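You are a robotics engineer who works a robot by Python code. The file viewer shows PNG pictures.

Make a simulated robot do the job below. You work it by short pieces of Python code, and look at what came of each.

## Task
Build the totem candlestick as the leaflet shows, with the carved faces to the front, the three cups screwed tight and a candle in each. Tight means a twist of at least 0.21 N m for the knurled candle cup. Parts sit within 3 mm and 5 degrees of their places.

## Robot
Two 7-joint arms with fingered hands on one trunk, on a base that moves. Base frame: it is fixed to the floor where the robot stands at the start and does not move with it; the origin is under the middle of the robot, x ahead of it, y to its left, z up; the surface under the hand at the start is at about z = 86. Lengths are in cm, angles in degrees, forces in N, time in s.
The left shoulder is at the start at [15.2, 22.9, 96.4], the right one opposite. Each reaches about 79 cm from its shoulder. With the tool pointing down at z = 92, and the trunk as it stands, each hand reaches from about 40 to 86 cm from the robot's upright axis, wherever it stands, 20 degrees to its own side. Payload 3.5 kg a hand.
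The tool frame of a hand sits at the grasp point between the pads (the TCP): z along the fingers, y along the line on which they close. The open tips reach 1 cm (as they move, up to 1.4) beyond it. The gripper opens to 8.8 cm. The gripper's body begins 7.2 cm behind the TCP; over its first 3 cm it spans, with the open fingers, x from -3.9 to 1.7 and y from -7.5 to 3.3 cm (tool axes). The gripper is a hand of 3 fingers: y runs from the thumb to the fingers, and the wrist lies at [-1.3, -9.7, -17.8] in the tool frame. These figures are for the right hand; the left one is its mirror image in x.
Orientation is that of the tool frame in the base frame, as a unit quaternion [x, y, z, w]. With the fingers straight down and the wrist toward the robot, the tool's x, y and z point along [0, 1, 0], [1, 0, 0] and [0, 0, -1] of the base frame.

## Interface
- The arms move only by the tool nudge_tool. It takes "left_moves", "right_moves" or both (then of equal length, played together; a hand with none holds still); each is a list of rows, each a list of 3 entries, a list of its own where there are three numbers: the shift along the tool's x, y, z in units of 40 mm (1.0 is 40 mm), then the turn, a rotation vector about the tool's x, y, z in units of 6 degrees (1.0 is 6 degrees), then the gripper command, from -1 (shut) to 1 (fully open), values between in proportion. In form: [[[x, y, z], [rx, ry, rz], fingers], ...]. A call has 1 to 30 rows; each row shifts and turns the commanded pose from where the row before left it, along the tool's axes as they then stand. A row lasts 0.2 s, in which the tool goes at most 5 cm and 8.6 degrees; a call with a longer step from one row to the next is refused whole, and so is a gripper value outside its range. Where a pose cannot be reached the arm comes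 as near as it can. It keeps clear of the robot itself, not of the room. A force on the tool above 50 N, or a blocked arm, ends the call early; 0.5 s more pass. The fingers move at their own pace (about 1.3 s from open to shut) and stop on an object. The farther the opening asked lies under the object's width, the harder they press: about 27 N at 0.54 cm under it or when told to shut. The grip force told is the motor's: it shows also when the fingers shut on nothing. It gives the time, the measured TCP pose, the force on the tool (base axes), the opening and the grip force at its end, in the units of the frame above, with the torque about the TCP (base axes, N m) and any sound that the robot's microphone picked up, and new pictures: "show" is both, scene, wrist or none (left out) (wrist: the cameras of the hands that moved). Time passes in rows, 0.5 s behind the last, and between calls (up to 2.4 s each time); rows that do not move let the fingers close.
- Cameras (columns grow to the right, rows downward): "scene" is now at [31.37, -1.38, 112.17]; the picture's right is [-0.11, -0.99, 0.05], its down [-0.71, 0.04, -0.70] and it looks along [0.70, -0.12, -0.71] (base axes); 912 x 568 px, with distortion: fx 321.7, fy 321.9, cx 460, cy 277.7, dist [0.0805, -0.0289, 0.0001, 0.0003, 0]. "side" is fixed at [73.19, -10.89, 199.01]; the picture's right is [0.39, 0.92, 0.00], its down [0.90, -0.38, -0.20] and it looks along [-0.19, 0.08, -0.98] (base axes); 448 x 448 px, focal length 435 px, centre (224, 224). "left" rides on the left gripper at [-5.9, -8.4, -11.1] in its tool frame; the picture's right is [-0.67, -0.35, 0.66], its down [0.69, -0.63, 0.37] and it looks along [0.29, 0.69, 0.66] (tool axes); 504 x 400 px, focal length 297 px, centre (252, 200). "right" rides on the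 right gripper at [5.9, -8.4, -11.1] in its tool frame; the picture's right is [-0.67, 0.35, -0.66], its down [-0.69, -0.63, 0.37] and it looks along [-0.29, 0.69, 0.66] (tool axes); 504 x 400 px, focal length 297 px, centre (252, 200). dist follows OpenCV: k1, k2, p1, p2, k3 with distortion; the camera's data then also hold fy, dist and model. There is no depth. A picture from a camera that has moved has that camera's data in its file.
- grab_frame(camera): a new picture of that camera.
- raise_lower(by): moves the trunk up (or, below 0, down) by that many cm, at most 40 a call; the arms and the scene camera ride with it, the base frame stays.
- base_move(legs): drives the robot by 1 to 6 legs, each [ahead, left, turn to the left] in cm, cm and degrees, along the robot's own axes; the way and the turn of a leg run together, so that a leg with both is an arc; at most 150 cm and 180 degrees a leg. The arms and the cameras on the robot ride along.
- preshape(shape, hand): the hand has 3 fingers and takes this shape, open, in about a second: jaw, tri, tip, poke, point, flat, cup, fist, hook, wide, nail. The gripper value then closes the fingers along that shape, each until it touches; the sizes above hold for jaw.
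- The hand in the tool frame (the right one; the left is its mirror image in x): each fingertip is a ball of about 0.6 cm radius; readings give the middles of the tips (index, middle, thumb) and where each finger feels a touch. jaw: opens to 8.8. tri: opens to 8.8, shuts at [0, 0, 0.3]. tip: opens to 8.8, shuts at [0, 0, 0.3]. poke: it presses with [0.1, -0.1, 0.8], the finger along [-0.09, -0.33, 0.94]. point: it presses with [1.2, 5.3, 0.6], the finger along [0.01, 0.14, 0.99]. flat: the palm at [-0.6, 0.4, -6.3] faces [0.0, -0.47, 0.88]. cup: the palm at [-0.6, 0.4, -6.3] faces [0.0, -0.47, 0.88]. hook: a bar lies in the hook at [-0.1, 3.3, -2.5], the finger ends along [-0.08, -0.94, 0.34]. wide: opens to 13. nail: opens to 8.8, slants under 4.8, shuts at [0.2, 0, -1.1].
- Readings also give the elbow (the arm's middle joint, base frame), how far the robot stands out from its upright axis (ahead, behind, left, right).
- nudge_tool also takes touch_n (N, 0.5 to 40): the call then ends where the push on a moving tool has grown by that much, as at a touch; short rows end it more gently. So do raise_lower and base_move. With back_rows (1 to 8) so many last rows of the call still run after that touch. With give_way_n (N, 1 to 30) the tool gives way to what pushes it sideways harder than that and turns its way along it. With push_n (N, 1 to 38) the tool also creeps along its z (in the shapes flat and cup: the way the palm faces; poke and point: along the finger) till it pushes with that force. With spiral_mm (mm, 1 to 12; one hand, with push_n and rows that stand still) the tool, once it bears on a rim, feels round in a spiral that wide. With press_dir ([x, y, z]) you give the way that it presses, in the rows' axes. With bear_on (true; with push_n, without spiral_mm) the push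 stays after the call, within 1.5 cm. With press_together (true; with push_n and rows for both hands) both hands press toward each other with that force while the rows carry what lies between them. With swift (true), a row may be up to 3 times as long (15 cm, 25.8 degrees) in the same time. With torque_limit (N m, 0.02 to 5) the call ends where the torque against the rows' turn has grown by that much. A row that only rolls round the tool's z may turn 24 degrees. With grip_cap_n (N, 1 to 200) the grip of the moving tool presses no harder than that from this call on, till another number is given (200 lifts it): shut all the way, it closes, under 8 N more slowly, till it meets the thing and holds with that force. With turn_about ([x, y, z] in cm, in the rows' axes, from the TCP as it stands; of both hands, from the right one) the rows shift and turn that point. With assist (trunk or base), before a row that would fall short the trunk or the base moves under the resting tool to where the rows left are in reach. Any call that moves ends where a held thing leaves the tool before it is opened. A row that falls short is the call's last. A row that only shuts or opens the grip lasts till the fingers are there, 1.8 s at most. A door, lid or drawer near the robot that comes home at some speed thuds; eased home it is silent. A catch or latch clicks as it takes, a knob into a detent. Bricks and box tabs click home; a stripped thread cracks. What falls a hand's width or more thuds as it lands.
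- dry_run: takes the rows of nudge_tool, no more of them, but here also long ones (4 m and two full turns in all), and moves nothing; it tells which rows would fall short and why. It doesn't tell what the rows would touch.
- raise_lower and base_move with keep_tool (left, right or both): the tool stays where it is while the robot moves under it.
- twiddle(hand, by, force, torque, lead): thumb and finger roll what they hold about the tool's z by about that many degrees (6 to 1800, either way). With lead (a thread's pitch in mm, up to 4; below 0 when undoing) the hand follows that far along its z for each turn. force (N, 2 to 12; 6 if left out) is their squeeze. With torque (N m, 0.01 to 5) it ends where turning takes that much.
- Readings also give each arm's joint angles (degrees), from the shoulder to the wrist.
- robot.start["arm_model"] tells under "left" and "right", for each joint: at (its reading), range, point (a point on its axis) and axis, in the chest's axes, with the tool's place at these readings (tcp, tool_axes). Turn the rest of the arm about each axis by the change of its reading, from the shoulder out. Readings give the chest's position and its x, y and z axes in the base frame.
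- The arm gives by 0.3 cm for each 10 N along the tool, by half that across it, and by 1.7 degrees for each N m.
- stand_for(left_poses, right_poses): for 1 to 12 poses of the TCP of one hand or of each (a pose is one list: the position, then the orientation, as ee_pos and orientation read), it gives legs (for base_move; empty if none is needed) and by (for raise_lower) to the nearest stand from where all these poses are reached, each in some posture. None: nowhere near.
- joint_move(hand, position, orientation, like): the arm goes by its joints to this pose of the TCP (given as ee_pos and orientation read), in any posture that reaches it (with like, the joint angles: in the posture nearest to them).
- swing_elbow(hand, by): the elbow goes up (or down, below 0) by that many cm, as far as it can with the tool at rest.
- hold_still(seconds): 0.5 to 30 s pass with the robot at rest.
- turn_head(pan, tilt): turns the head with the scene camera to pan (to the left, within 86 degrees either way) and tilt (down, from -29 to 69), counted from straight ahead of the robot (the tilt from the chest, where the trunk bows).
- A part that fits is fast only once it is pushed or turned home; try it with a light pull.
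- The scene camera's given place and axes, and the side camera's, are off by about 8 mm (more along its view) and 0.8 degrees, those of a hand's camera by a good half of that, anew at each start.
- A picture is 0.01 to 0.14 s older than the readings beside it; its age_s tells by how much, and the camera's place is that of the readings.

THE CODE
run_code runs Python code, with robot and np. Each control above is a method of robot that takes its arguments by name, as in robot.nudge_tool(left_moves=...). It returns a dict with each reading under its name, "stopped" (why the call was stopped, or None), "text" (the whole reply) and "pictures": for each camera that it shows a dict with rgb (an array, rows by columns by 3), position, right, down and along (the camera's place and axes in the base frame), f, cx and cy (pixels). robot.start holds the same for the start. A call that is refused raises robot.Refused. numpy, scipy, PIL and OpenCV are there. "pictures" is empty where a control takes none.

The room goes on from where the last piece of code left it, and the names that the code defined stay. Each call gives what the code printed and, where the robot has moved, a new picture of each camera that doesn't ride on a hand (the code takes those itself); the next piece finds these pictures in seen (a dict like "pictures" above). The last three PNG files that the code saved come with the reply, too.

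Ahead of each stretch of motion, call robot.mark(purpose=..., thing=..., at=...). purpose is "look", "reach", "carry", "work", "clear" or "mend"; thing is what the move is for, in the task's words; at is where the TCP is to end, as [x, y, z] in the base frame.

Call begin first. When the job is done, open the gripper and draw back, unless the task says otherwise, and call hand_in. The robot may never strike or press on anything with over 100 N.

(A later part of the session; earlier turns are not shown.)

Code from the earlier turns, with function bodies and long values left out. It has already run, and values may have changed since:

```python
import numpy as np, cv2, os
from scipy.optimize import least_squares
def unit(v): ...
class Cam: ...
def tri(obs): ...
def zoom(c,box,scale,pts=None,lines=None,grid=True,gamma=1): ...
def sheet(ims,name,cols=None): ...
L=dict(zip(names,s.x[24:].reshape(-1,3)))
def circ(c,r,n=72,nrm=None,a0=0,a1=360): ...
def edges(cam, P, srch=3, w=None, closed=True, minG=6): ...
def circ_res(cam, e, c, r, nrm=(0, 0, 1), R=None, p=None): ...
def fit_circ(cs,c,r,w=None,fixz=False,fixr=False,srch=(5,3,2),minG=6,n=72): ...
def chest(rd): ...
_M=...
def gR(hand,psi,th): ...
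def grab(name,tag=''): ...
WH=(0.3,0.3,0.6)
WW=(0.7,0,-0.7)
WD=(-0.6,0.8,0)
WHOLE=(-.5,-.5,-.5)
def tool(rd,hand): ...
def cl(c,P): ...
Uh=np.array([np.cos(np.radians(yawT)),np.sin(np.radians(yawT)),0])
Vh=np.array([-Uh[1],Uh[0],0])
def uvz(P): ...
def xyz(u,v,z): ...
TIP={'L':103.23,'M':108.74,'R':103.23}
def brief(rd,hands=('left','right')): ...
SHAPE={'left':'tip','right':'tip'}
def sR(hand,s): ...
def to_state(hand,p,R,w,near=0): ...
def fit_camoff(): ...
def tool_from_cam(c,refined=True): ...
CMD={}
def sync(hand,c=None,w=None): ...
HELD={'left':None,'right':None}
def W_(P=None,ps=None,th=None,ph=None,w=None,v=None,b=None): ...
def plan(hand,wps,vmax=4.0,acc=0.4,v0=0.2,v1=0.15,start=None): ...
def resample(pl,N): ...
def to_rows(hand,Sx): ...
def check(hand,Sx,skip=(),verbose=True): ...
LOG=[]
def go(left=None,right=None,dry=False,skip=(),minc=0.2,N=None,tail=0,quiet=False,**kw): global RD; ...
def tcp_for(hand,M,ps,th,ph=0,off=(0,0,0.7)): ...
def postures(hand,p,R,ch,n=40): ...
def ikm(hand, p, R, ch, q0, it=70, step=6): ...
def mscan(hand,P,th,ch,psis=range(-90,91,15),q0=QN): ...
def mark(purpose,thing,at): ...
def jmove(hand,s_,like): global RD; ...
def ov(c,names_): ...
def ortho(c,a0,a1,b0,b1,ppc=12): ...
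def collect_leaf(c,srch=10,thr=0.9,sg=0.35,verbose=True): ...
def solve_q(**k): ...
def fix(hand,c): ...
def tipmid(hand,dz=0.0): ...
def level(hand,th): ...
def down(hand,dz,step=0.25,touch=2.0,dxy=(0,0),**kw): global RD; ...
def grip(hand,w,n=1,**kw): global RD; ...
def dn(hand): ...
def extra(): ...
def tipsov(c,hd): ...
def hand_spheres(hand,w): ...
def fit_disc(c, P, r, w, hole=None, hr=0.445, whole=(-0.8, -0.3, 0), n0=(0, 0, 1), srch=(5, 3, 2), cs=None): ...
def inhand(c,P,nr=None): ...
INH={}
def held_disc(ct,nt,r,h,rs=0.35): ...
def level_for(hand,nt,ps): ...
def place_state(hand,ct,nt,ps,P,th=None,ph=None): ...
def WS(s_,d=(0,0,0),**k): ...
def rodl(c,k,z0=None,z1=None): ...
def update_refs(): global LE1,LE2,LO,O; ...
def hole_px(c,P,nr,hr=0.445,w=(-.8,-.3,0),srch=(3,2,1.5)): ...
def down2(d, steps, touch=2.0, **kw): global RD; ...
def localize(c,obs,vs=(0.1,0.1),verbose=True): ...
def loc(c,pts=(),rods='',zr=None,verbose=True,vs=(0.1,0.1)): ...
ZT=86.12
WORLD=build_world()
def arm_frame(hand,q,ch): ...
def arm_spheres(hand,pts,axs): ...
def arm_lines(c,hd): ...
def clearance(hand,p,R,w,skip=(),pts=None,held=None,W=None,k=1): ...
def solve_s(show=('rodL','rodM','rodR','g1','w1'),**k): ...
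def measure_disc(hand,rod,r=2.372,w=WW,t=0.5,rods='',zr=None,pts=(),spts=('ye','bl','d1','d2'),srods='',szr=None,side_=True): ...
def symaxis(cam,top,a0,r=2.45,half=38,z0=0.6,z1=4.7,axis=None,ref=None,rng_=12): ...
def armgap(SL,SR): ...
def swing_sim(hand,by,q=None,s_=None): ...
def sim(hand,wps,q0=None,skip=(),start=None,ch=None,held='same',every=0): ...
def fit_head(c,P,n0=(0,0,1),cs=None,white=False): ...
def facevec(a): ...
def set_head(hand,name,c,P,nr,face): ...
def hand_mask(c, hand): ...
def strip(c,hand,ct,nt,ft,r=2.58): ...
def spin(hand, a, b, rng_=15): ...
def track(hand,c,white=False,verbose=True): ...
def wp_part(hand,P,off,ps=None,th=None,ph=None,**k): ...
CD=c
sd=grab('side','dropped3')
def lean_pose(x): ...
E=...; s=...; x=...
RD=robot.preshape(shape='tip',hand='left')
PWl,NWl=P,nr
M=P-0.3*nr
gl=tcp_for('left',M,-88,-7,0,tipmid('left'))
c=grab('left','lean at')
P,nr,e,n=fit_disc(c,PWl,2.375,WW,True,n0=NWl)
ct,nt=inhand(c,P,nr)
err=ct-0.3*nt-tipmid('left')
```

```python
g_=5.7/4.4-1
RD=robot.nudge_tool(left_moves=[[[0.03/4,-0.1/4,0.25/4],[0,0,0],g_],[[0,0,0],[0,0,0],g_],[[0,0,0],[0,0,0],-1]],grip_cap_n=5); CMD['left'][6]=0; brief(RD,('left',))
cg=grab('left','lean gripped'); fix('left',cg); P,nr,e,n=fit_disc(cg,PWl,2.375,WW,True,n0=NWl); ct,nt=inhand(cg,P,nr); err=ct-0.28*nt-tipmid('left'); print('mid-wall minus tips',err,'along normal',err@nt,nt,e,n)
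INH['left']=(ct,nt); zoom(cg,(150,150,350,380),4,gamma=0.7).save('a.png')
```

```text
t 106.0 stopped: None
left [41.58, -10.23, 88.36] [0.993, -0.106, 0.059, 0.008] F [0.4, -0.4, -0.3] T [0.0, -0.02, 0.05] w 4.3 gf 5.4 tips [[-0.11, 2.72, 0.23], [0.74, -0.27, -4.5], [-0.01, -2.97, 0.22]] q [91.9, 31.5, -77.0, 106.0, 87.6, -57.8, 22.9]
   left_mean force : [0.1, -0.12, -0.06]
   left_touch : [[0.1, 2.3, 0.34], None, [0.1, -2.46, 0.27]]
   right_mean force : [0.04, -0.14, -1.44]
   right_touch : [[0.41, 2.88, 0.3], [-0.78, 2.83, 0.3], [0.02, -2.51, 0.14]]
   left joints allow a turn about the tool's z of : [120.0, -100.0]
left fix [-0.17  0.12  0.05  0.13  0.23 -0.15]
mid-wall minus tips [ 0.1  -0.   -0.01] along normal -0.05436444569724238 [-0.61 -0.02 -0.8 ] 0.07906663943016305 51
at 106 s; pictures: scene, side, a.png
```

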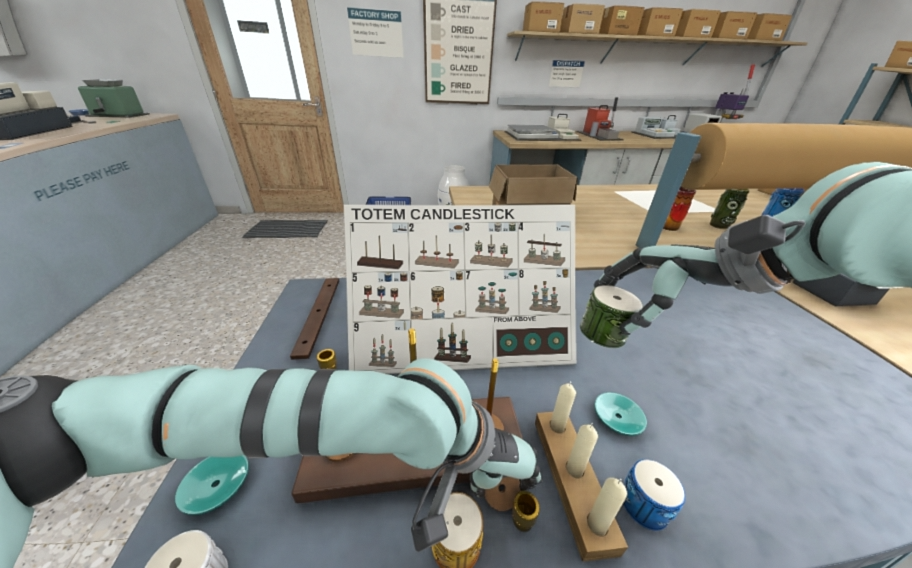

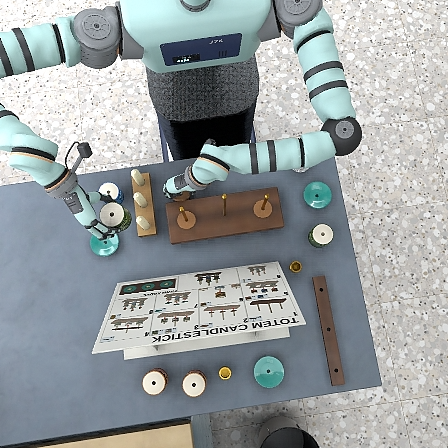

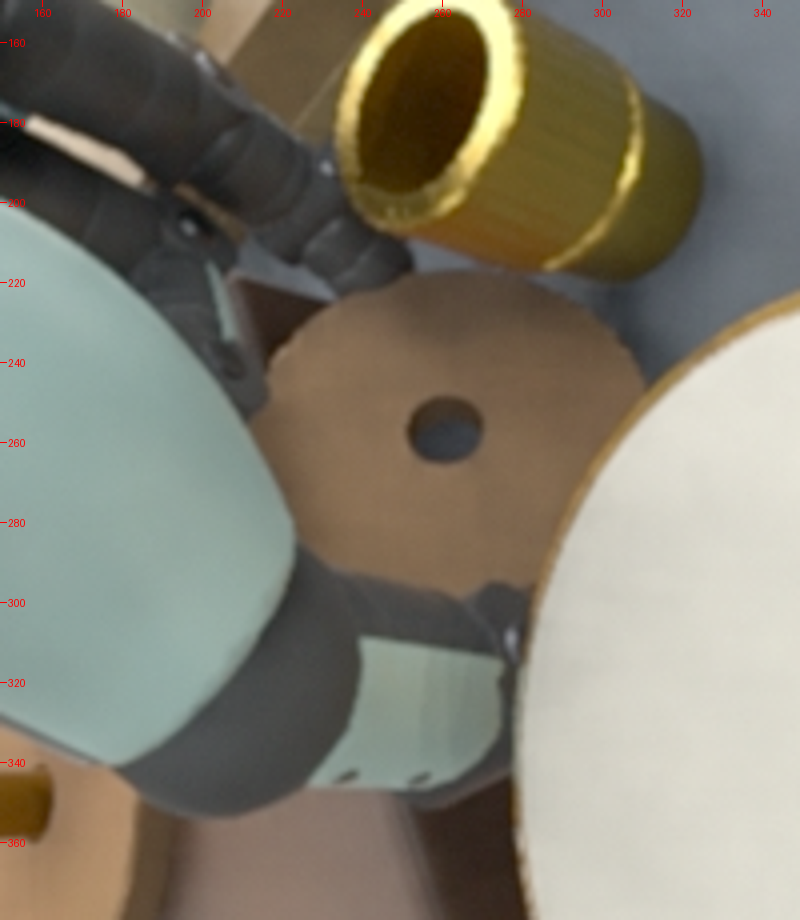

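```python
HELD['left']=held_disc(ct,nt,2.37,0.55); a=level_for('left',nt,8); print(a)
sM=place_state('left',ct,nt,8,[*L['rodM'][:2],TIP['M']+1.3],th=min(a[0],34))
LW=[W_(CMD['left'][:3]+0.45*Vh+[0,0,1.5],v=0.8,b=0.8),W_(CMD['left'][:3]+0.6*Vh+[0,0,6],v=1.6,b=2),W_(xyz(-7.5,-6.5,97),ps=-58,th=3,v=2)]
LW2=[W_(xyz(-7.5,-2.5,106),ps=-20,th=22,v=2.5),WS(sM,[-2,0.3,1.6],v=2.5),WS(sM,[0,0,1.3],v=2),WS(sM,v=1)]
q,s_=sim('left',LW,None,('table','base')); q,s_=sim('left',LW2,q,('table',),s_); sim('left',[WS(sM,[0,0,-20.2])],q,('rodM','base'),s_)
mark('carry','washer',sM); go(LW,skip=('table','base','c1'))
c=grab('left','lean lifted'); p,R=tool_from_cam(c); P,nr,e,n=fit_disc(c,p+R@ct,2.375,WW,True,n0=R@nt); ct2,nt2=inhand(c,P,nr); print(ct2-ct,nt2,e,n,'off normal',(ct2-0.28*nt2-tipmid('left')),RD['left_fingertips'])
zoom(c,(150,150,350,380),4,gamma=0.7).save('a.png')
```

```text
[37.33  1.12]
  left 10 [(-0.0, 'c1', 61, 0), (0.8, 'ye', 4, 2), (3.2, 'rack', 13, 0), (3.3, 'rodM', 37, 2)] ik 0.0 margin 27 j4 [103.  43. -76. 117.  92. -65.  64.] elbow [-11.  32. 116.]
  left 12 [(0.8, 'rodM', 10, 9), (3.8, 'rodR', 26, 0), (3.8, 'ye', 60, 0), (9.8, 'rodL', 55, 12)] ik 0.0 margin 18 j4 [116.  61. -76. 120.  92. -75. 137.] elbow [-16.  38. 124.]
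  left 7 [(1.7, 'rodL', 31, 5), (2.5, 'table', 10, 7), (4.3, 'wL', 27, 7), (6.3, 'ye', 0, 5)] ik 0.0 margin 19 j4 [ 91.  51. -86. 123.  52. -70. 150.] elbow [-13.  37. 111.]
left rows 10 clear [(0.9, 'ye', 5, 1), (3.8, 'rodR', 26, 10)] ik 0.01 q [103.  43. -76. 117.  92. -65.  64.]
STOPPED: stopped in row 9 (left hand): the held thing left the tool; the commanded pose is now the measured one
left t 108.2 uvz [-7.22 -7.98 96.  ] ang [-69.06  -0.7    0.19] w 2.35 gf 0.0 dev [0. 0. 0. 0. 0. 0.] F [-0.6, -0.3, -0.4] T [0.0, 0.0, -0.02] q [102.0, 40.2, -75.2, 113.7, 93.8, -63.7, 49.5]
   right_touch : [[0.38, 2.92, 0.3], [-0.87, 2.78, 0.35], [0.04, -2.42, 0.21]]
   left joints allow a turn about the tool's z of : [100.0, -100.0]
   stopped in row 9 (left hand) : the held thing left the tool; the commanded pose is now the measured one
Traceback (most recent call last):
  File "code74", line 8, in <module>
    c=grab('left','lean lifted'); p,R=tool_from_cam(c); P,nr,e,n=fit_disc(c,p+R@ct,2.375,WW,True,n0=R@nt); ct2,nt2=inhand(c,P,nr); print(ct2-ct,nt2,e,n,'off normal',(ct2-0.28*nt2-tipmid('left')),RD['left_fingertips'])
                                                                 ~~~~~~~~^^^^^^^^^^^^^^^^^^^^^^^^^^^^^^^^
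  File "code33", line 11, in fit_disc
    s=least_squares(f,np.r_[P,nr[:2]/nr[2],hr],loss='cauchy',f_scale=0.25); P=s.x[:3]; nr=unit([s.x[3],s.x[4],1])
  File "code33", line 10, in f
    return np.r_[np.concatenate(o),(x[5]-hr)*3]
                 ~~~~~~~~~~~~~~^^^
ValueError: need at least one array to concatenate
at 109 s; pictures: scene, side
```

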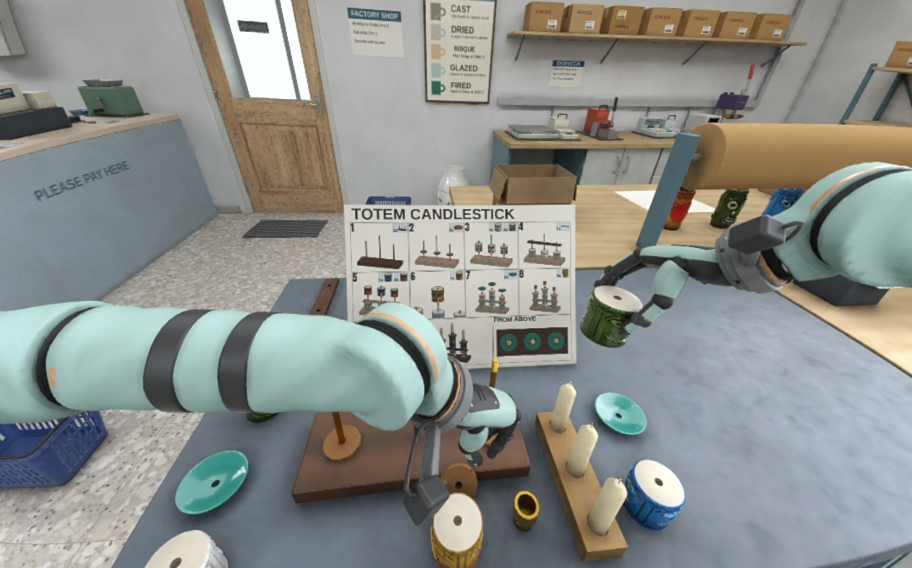

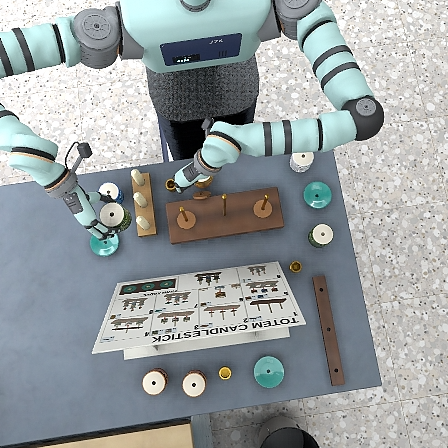

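```python
HELD['left']=None; CMD['left'][6]=2.35
CF={k:grab(k,'dropped4') for k in ('left','side','scene')}
print(LOG[-1][:900])
loc(CF['scene'],['bl','d1','d2','wh'],'R',{'R':(95,100)}); c=CF['scene']
print('cup',uvz(fit_circ([c],L['c1'],1.07,w=(-0.6,-0.6,0),fixz=True)[0]),uvz(L['c1']),'ye',uvz(fit_circ([c],L['ye'],2.545,w=WH,fixz=True)[0]),uvz(L['ye']))
sheet([zoom(CF['left'],(0,0,504,400),2,gamma=0.7),zoom(c,(400,420,560,568),5.4,gamma=0.7),zoom(CF['side'],(155,155,235,225),10,gamma=0.7)],'a.png',2)
```

```text
clock: 108.2
left_ee_pos: [42.13, -7.54, 96.0]
left_orientation: [0.998, 0.059, 0.006, -0.002]
left_wrist_force: [-0.6, -0.3, -0.4]
left_wrist_torque: [0.0, 0.0, -0.02]
left_gripper_width: 2.35
left_gripper_force: 0.0
left_shape: tip
left_fingertips: [[0.02, 1.69, 0.29], [0.71, -0.27, -4.03], [0.05, -1.85, 0.29]]
left_joint angles: [102.0, 40.2, -75.2, 113.7, 93.8, -63.7, 49.5]
left_elbow: [48.22, 30.45, 115.64]
right_ee_pos: [46.35, -25.18, 109.15]
right_orientation: [0.761, 0.594, 0.203, -0.16]
right_wrist_force: [-0.7, -0.6, -1.8]
right_wrist_torque: [-0.03, -0.01, 0.03]
right_gripper_width: 4.83
right_gripper_force: 11.9
right_shape: jaw
right_fingertips: [[0.51, 3.26, 0.26], [-0.9, 3.23, 0.42], [0.02, -2.89, 0.33]]
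right_touch: [[0.38, 2.92, 0.3], [-0.87, 2.78, 0.35], [0.04, -2.42, 0.21]]
right_joint angles: [96.1, 100.6, -67.5, 118.7, 118.8, -57.7, 70.3]
right_elbow: [7.71, -43.1, 
scene dropped4 dv [ 0.02 -0.01 -0.01  0.    0.03 -0.  ] n 40 rms 0.2
cup [ -9.96 -12.76  89.76] [ -9.97 -12.77  89.76] ye [-11.46  -4.42  91.6 ] [-11.46  -4.41  91.6 ]
at 109 s; pictures: none, as the robot has not moved
```

View /workdir/runs/start0/a.png

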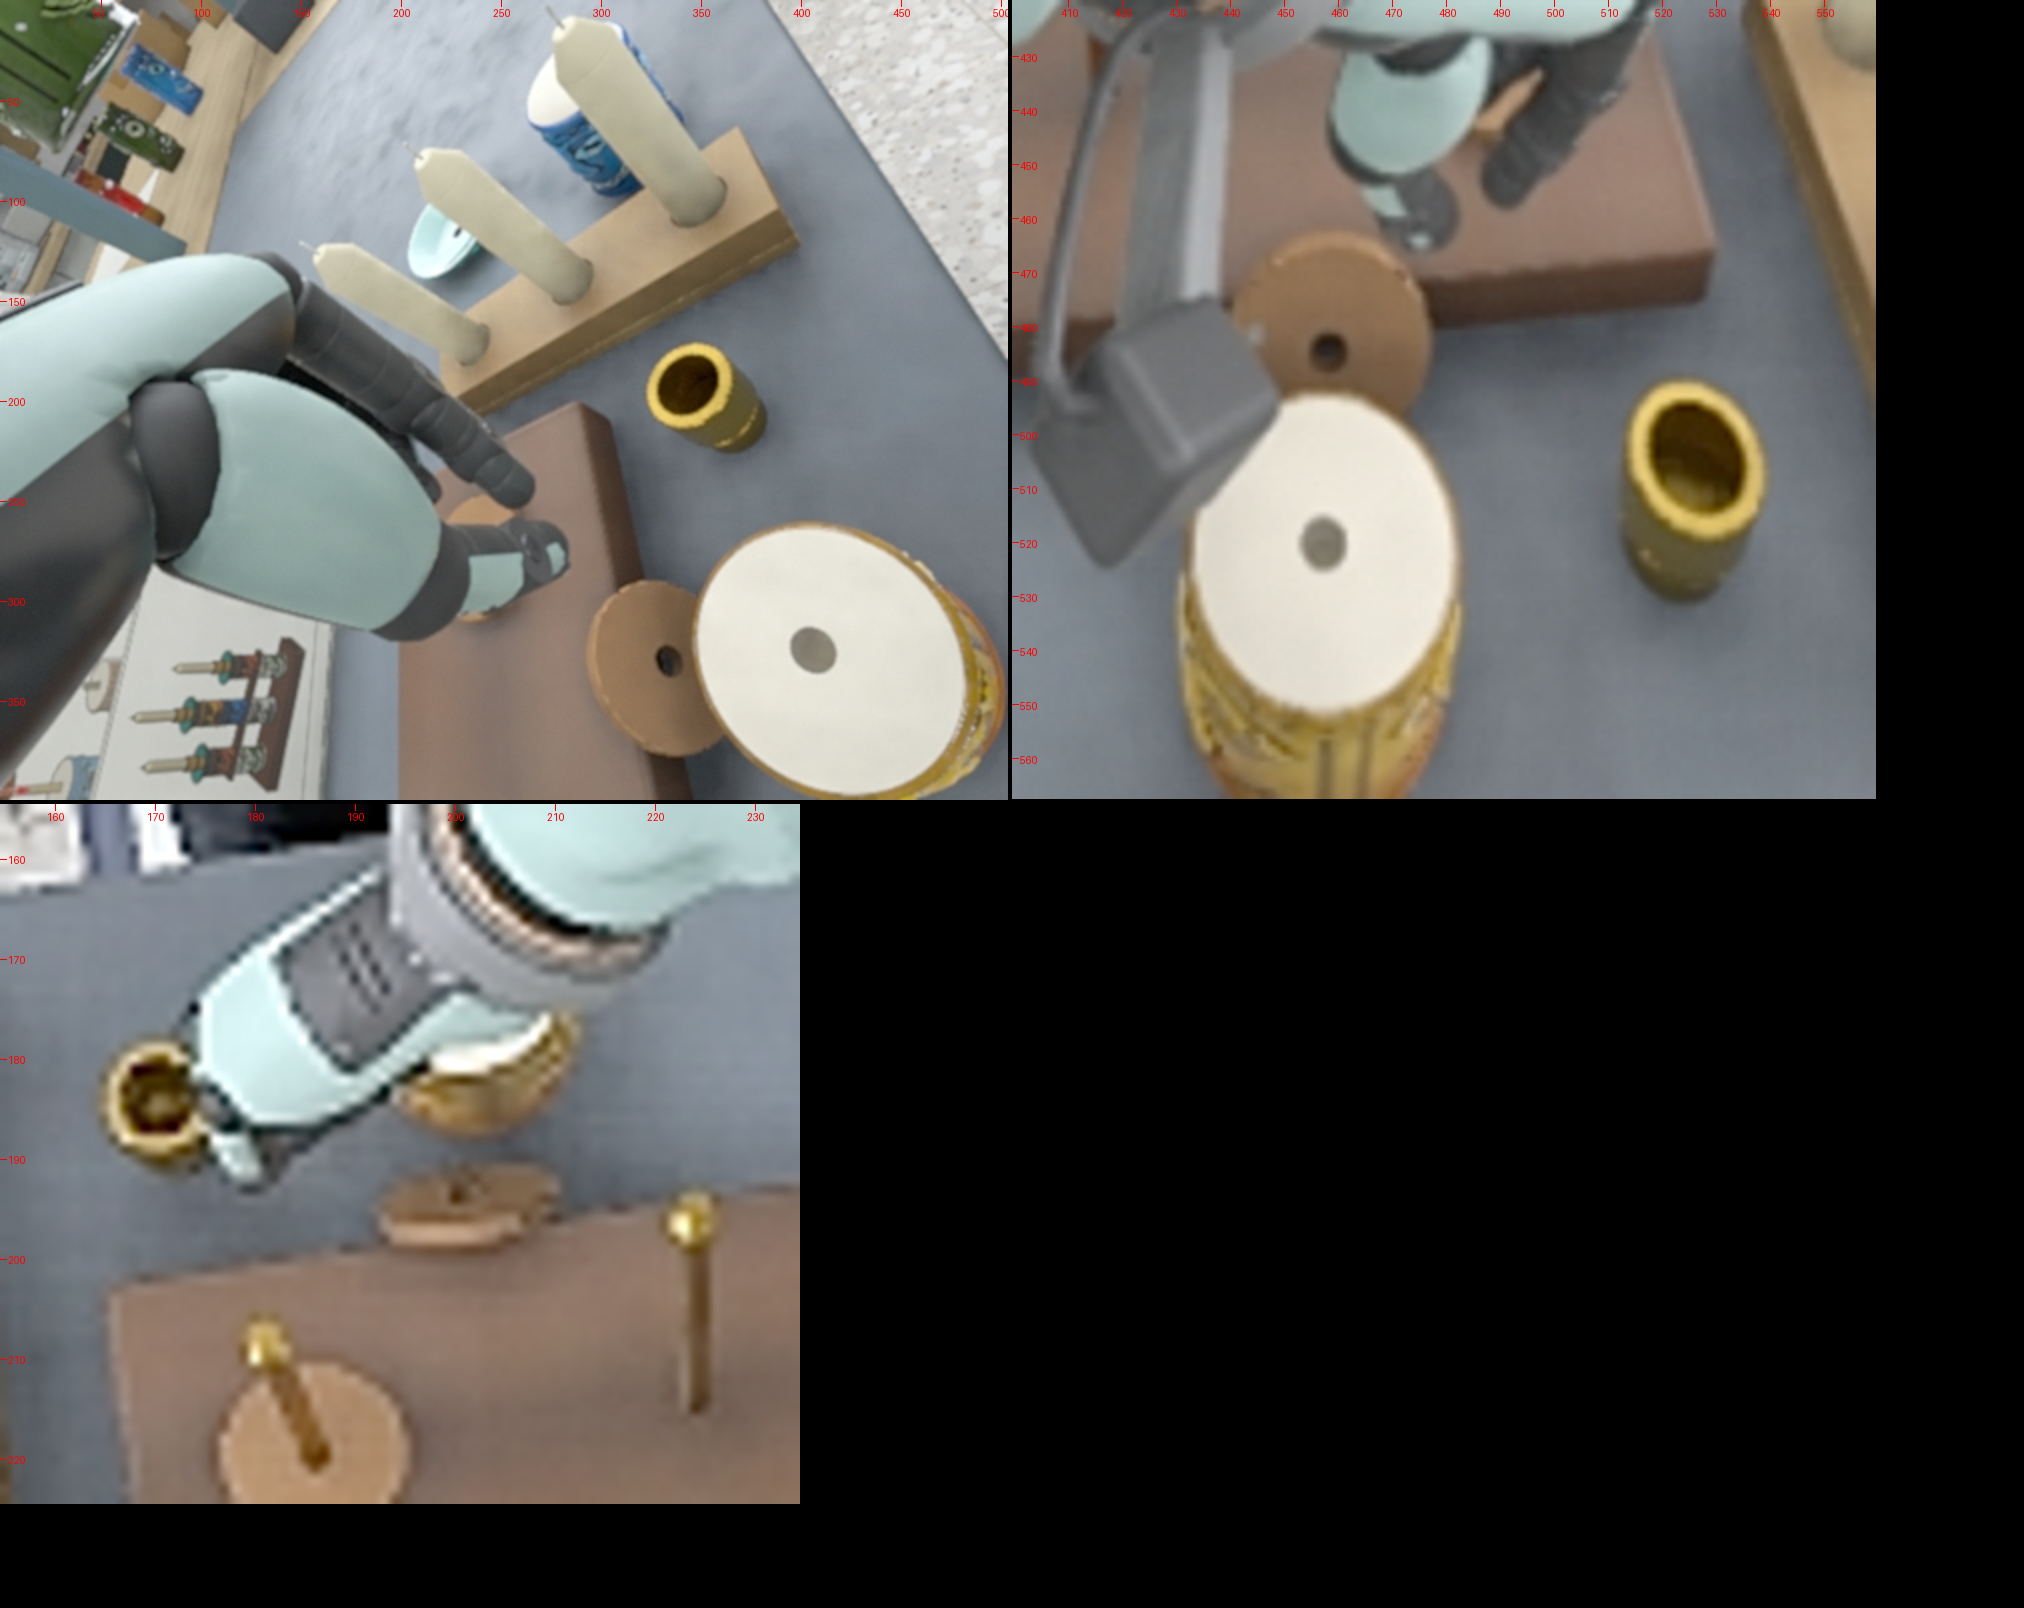

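```python
import inspect
from PIL import Image
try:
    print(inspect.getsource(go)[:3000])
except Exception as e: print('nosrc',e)
CH={n:grab(n,'H') for n in ('scene','left','side','right')}
print(type(CH['scene']), [a for a in dir(CH['scene']) if not a.startswith('_')])
Image.fromarray(CH['scene'].rgb).save('a.png')
Image.fromarray(CH['left'].rgb).resize((1008,800),Image.LANCZOS).save('b.png')
Image.fromarray(CH['side'].rgb).resize((896,896),Image.LANCZOS).save('c.png')
```

```text
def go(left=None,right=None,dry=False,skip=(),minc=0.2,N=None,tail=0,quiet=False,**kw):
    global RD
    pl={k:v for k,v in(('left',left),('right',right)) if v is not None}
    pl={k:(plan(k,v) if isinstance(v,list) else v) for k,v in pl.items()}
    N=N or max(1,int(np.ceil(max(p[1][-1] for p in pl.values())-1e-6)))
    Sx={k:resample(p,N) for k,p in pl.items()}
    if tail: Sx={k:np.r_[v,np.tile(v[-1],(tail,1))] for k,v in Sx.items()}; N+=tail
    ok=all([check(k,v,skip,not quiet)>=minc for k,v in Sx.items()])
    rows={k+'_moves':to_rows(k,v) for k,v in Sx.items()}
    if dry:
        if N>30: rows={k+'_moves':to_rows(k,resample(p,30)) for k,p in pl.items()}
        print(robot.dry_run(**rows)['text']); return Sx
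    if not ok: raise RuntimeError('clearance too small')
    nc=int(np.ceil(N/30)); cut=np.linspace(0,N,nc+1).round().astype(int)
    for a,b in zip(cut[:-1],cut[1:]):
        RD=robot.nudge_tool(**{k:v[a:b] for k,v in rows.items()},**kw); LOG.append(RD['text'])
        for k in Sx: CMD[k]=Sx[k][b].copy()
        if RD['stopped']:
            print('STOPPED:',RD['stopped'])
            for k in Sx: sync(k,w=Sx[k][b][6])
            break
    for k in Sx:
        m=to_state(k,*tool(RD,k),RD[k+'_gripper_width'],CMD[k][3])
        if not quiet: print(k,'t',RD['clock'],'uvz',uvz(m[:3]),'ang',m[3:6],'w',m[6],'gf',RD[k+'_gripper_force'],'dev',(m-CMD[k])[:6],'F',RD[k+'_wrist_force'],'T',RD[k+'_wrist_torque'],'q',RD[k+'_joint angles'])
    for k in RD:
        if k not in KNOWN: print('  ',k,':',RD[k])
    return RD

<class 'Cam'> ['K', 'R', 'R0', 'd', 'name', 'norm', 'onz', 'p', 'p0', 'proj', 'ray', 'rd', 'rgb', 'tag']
at 109 s; pictures: a.png, b.png, c.png
```

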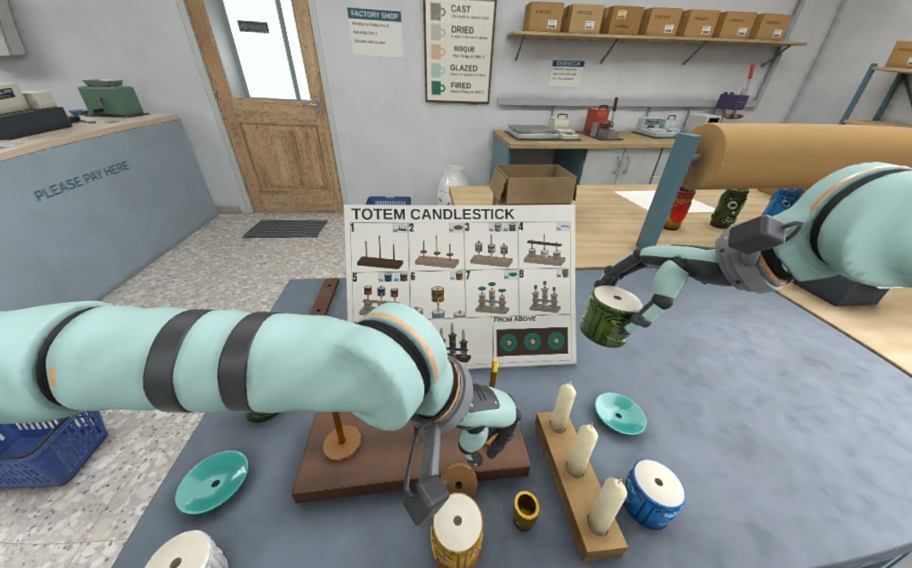

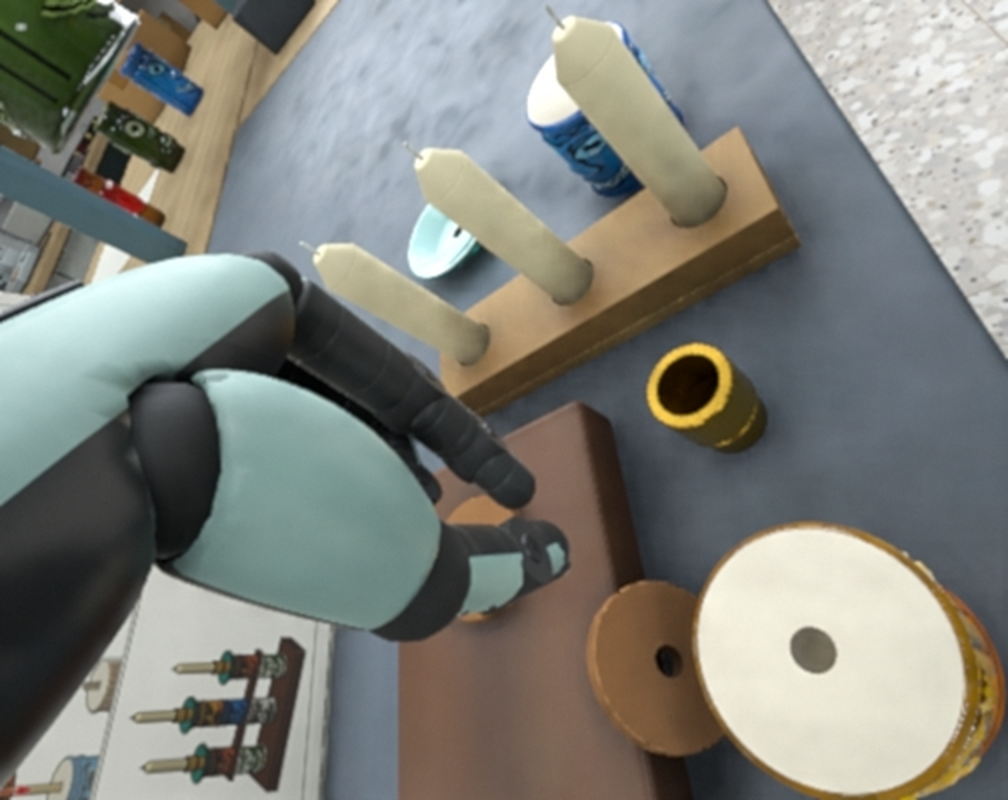

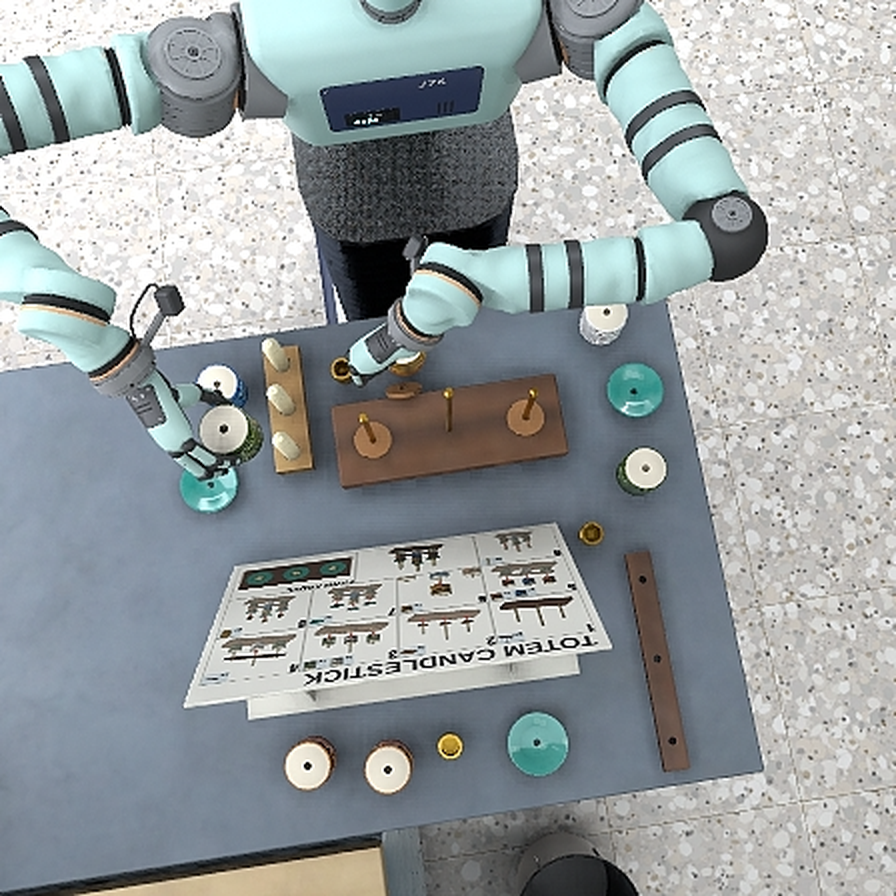

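```python
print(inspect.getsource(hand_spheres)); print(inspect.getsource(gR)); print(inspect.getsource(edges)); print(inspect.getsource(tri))
print(WW, WD, WH, WHOLE)
cl_=CH['left']; cs_=CH['scene']; cd=CH['side']
loc(cl_,('ye','c1','bl'),'',None); loc(cs_,('ye','bl','d1','d2','c1'),'',None)
H0=tri([(cl_,(333.5,330)),(cs_,(458,484.5)),(cd,(200.3,193.5))]) if False else None
try:
    print(tri([cl_,cs_],[(333.5,330),(458,484.5)]))
except Exception as e: print('tri',e)
sheet([zoom(cl_,(270,270,390,390),6,gamma=0.7),zoom(cs_,(425,450,495,520),10.3,gamma=0.7),zoom(cd,(180,175,220,215),18,gamma=0.7)],'a.png')
```

```text
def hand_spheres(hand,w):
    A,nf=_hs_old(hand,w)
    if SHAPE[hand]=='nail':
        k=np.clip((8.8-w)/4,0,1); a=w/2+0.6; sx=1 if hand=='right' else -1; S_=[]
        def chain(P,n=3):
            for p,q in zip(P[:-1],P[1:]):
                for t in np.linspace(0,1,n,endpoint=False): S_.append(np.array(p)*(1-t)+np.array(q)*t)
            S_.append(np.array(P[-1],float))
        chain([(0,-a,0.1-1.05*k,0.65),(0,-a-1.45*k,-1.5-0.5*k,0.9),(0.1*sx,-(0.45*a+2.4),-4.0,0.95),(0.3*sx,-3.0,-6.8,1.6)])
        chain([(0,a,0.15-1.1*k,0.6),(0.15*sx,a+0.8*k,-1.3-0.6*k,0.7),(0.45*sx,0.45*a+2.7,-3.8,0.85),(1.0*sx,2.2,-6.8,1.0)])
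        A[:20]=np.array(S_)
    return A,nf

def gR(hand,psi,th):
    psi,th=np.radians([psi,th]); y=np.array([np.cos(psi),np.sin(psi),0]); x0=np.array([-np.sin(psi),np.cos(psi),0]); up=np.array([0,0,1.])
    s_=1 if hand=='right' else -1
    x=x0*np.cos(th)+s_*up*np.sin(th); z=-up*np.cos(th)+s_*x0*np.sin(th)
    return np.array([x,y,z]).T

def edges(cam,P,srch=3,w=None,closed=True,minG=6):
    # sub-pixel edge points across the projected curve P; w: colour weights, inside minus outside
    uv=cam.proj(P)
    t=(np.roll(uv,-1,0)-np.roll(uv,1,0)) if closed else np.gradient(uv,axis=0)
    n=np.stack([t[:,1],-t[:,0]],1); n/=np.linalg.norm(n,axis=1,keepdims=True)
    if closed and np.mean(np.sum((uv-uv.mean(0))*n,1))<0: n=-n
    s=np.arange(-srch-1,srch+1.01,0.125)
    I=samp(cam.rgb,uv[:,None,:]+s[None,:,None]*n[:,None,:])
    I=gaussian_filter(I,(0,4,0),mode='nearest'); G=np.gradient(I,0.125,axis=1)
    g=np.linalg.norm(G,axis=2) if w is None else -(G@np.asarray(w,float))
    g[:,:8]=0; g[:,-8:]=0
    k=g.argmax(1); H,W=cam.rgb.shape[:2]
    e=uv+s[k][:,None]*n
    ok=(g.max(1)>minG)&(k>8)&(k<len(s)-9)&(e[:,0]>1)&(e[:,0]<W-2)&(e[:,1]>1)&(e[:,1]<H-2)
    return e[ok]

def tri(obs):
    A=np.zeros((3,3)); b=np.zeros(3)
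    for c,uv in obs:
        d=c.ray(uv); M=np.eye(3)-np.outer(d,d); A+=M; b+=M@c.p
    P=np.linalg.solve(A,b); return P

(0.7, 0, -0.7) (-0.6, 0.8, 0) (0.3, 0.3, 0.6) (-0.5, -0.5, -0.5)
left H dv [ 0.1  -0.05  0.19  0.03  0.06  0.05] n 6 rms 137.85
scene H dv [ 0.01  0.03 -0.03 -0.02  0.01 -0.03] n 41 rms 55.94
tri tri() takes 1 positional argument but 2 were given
at 109 s; pictures: none, as the robot has not moved
```

View /workdir/runs/start0/a.png

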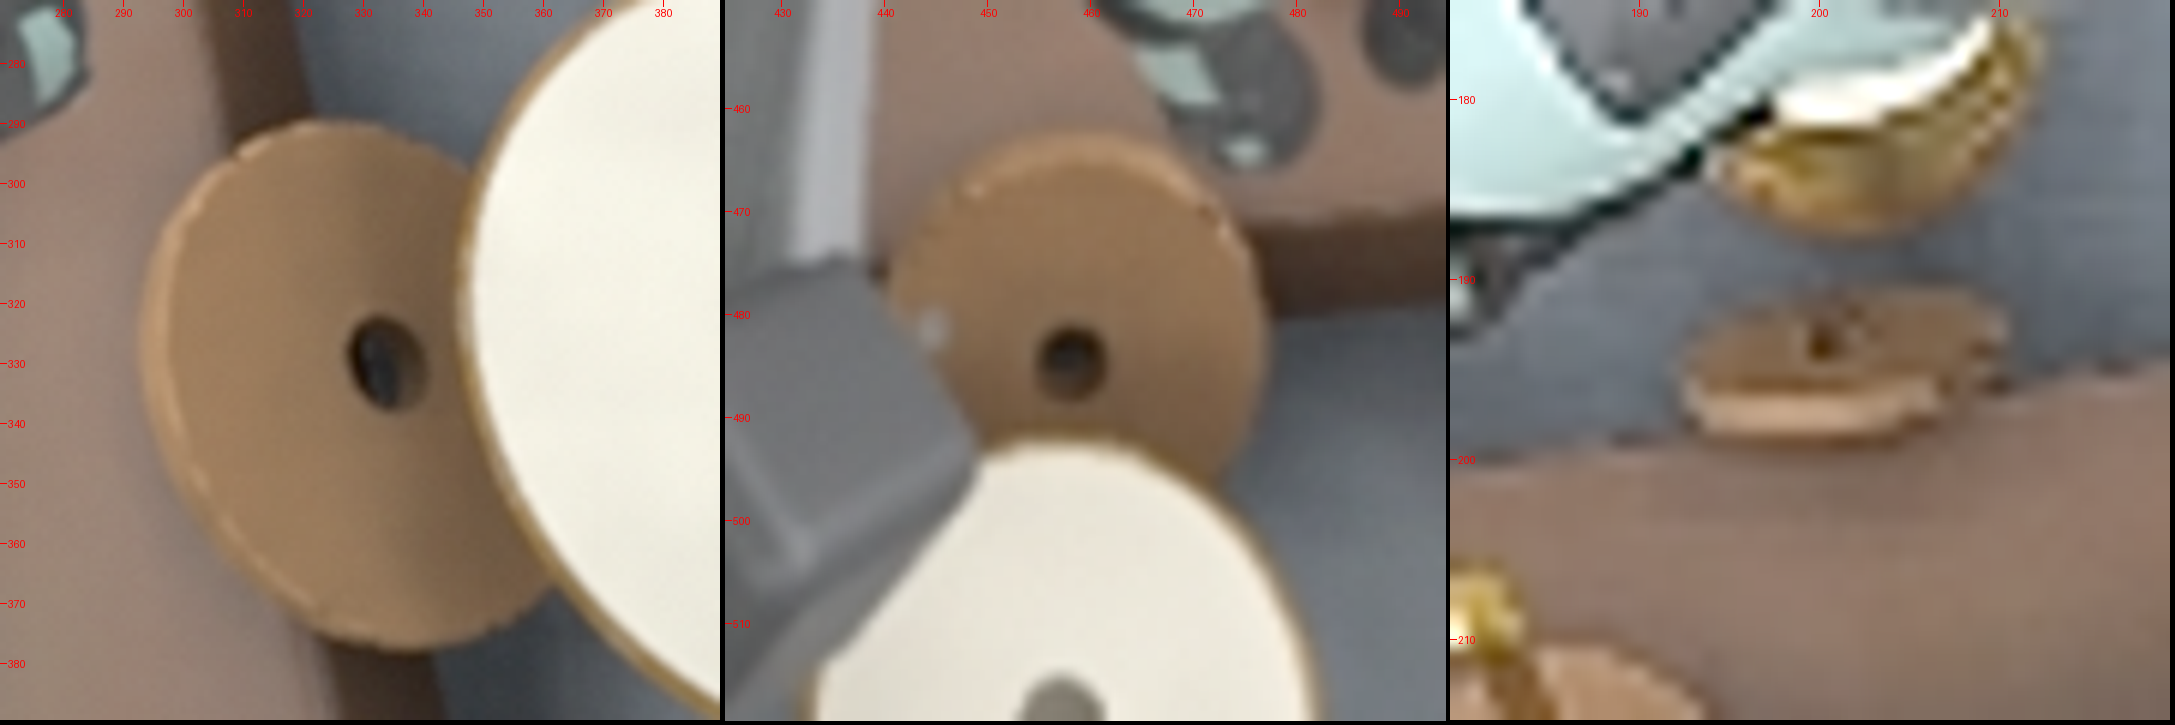

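```python
cl_=grab('left','H'); cs_=grab('scene','H'); cd=grab('side','H')
H0=tri([(cl_,(334,330)),(cs_,(458,484.7))]); print(uvz(H0), uvz(tri([(cl_,(334,330)),(cs_,(458,484.7)),(cd,(200.5,193.3))])))
# manual rim points (front face edge)
def px(X,Y,x0,y0,sc,ox): return ((X-ox)/sc+x0-0.5,Y/sc+y0-0.5)
Lp=[px(X,Y,270,270,6,0) for X,Y in [(345,121),(420,141),(465,170),(550,592),(480,634),(410,651),(345,642),(258,572),(200,470),(170,350),(178,250),(215,185),(270,138)]]
Sp=[px(X,Y,425,450,10.3,724) for X,Y in [(1268,330),(1260,400),(1228,478),(1240,238),(1180,180),(1090,157),(1000,172),(930,225),(892,290)]]
def nrm2(a,b): return unit(np.cos(np.radians(a))*np.array([0,0,1.])-np.sin(np.radians(a))*(Uh*np.cos(np.radians(b))+Vh*np.sin(np.radians(b))))
def f(x):
    n_=nrm2(x[3],x[4])
    return np.r_[circ_res(cl_,np.array(Lp),x[:3],2.372,n_),circ_res(cs_,np.array(Sp),x[:3],2.372,n_),(cl_.proj(x[:3])-np.array([333.7,329.6]))*2,(cs_.proj(x[:3])-np.array([458.2,484.6]))*2]
s=least_squares(f,np.r_[H0,60,0]); print(uvz(s.x[:3]),s.x[3:],np.round(s.fun,1))
PW=s.x[:3]; NW=nrm2(*s.x[3:])
print('lowest back rim z',(PW-0.55*NW)[2]-2.372*np.sin(np.radians(s.x[3])), 'top rim', uvz(PW+2.372*unit(np.array([0,0,1.])-NW*NW[2])))
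sheet([zoom(k,b,sc,lines=[cl(k,circ(PW,2.372,nrm=NW)),cl(k,circ(PW-0.55*NW,2.372,nrm=NW))],gamma=0.7) for k,b,sc in((cl_,(270,270,390,390),5),(cs_,(425,450,495,520),8.5),(cd,(180,175,220,215),15))],'b.png')
print(WORLD.keys()); print(WORLD['base'] if 'base' in WORLD else '')
```

```text
[-6.27 -5.22 87.69] [-6.62 -5.21 88.4 ]
[-6.64 -5.13 88.36] [57.07 -2.64] [ 0.4  0.2 -0.2  1.1 -0.   1.   1.9  0.1 -1.7 -1.7 -0.9 -0.9 -0.2  0.8 -0.  -0.4  1.7  1.9  1.4  1.5  1.   0.5 -0.9  1.9 -0.3  2.7]
lowest back rim z 86.06507706568513 top rim [-5.35 -5.19 90.35]
dict_keys(['table', 'base', 'rodL', 'rodM', 'rodR', 'g2', 'wh', 'ye', 'bl', 'r1', 'r2', 'd1', 'd2', 'd3', 'c1', 'c2', 'c3', 'rack', 'bar', 'k1', 'k2', 'k3', 'leaf', 'foot', 'strut-21', 'strut3', 'wick1', 'wick2', 'wick3', 'wL', 'wR'])
('box', array([51.06, -1.56, 87.42]), array([ 5.5, 15. ,  1.3]), array([[ 0.97,  0.24,  0.  ],
       [-0.24,  0.97,  0.  ],
       [ 0.  ,  0.  ,  1.  ]]))
at 109 s; pictures: b.png
```

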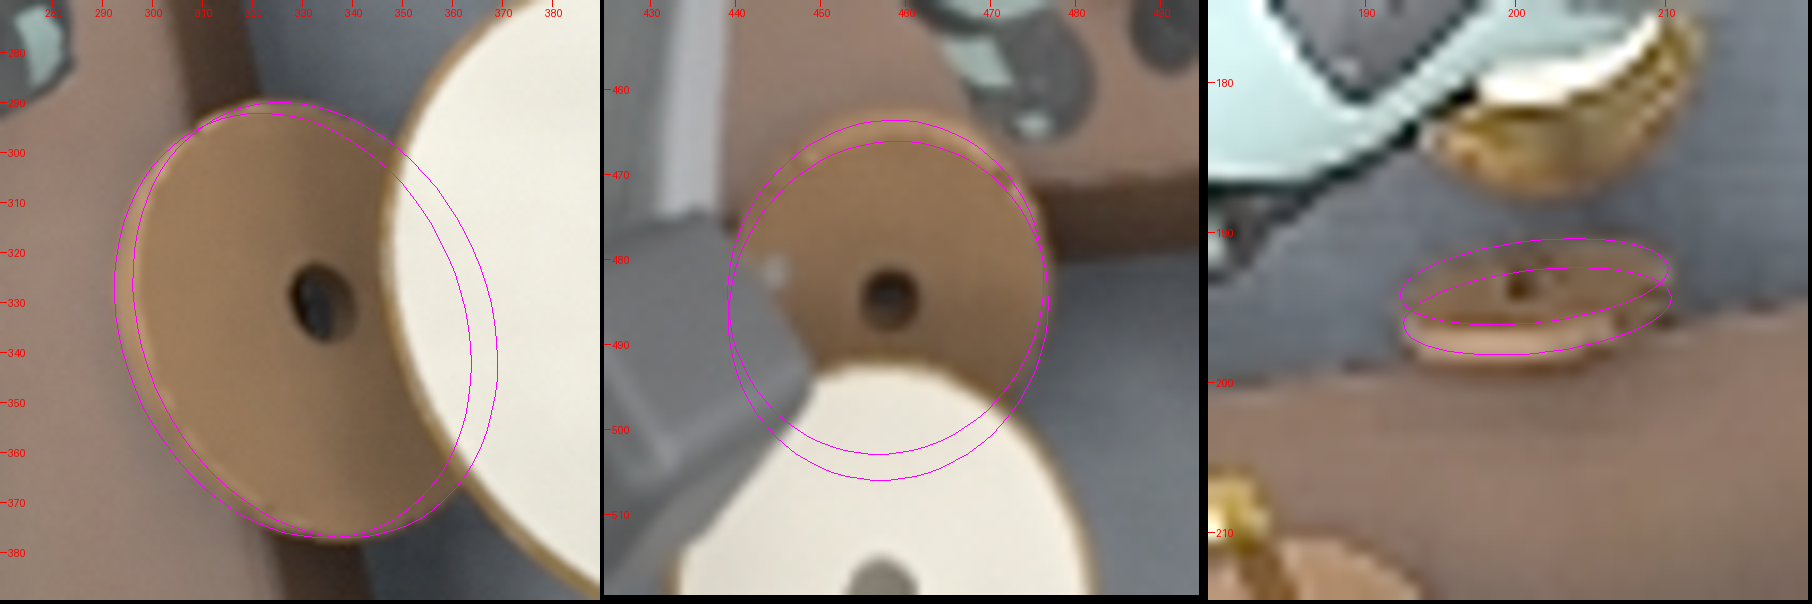

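```python
print(_M['left']['rg'].T)
print(WORLD['ye'],WORLD['rodM'],WORLD['c1'])
p,R=tool(RD,'left')
def sph_lines(c,P,r):
    o=[]
    for p_,r_ in zip(P,r):
        if (p_-c.p)@c.R[:,2]>3: o.append(cl(c,circ(p_,r_,24,p_-c.p)))
    return o
for w_ in (2.35,):
    A,nf=hand_spheres('left',w_); P=p+A[:,:3]@R.T
    sheet([zoom(cl_,(0,100,320,360),3,lines=sph_lines(cl_,P[:nf],A[:nf,3]),gamma=0.6),zoom(cs_,(400,340,560,530),4.5,lines=sph_lines(cs_,P,A[:,3]),gamma=0.6)],'c.png')
```

```text
[[ -66.  -23. -147.    2. -164. -164. -172.]
 [ 170.  147.  147.  144.  164.  164.  172.]]
('cyl', array([38.9 , -2.99]), 2.75, 86.12, 91.6) ('cyl', array([51.06, -1.56]), 0.4, 88.72, np.float64(108.42367569431558)) ('cyl', array([ 38.3 , -11.51]), 1.45, 86.12, 89.76)
at 109 s; pictures: c.png
```

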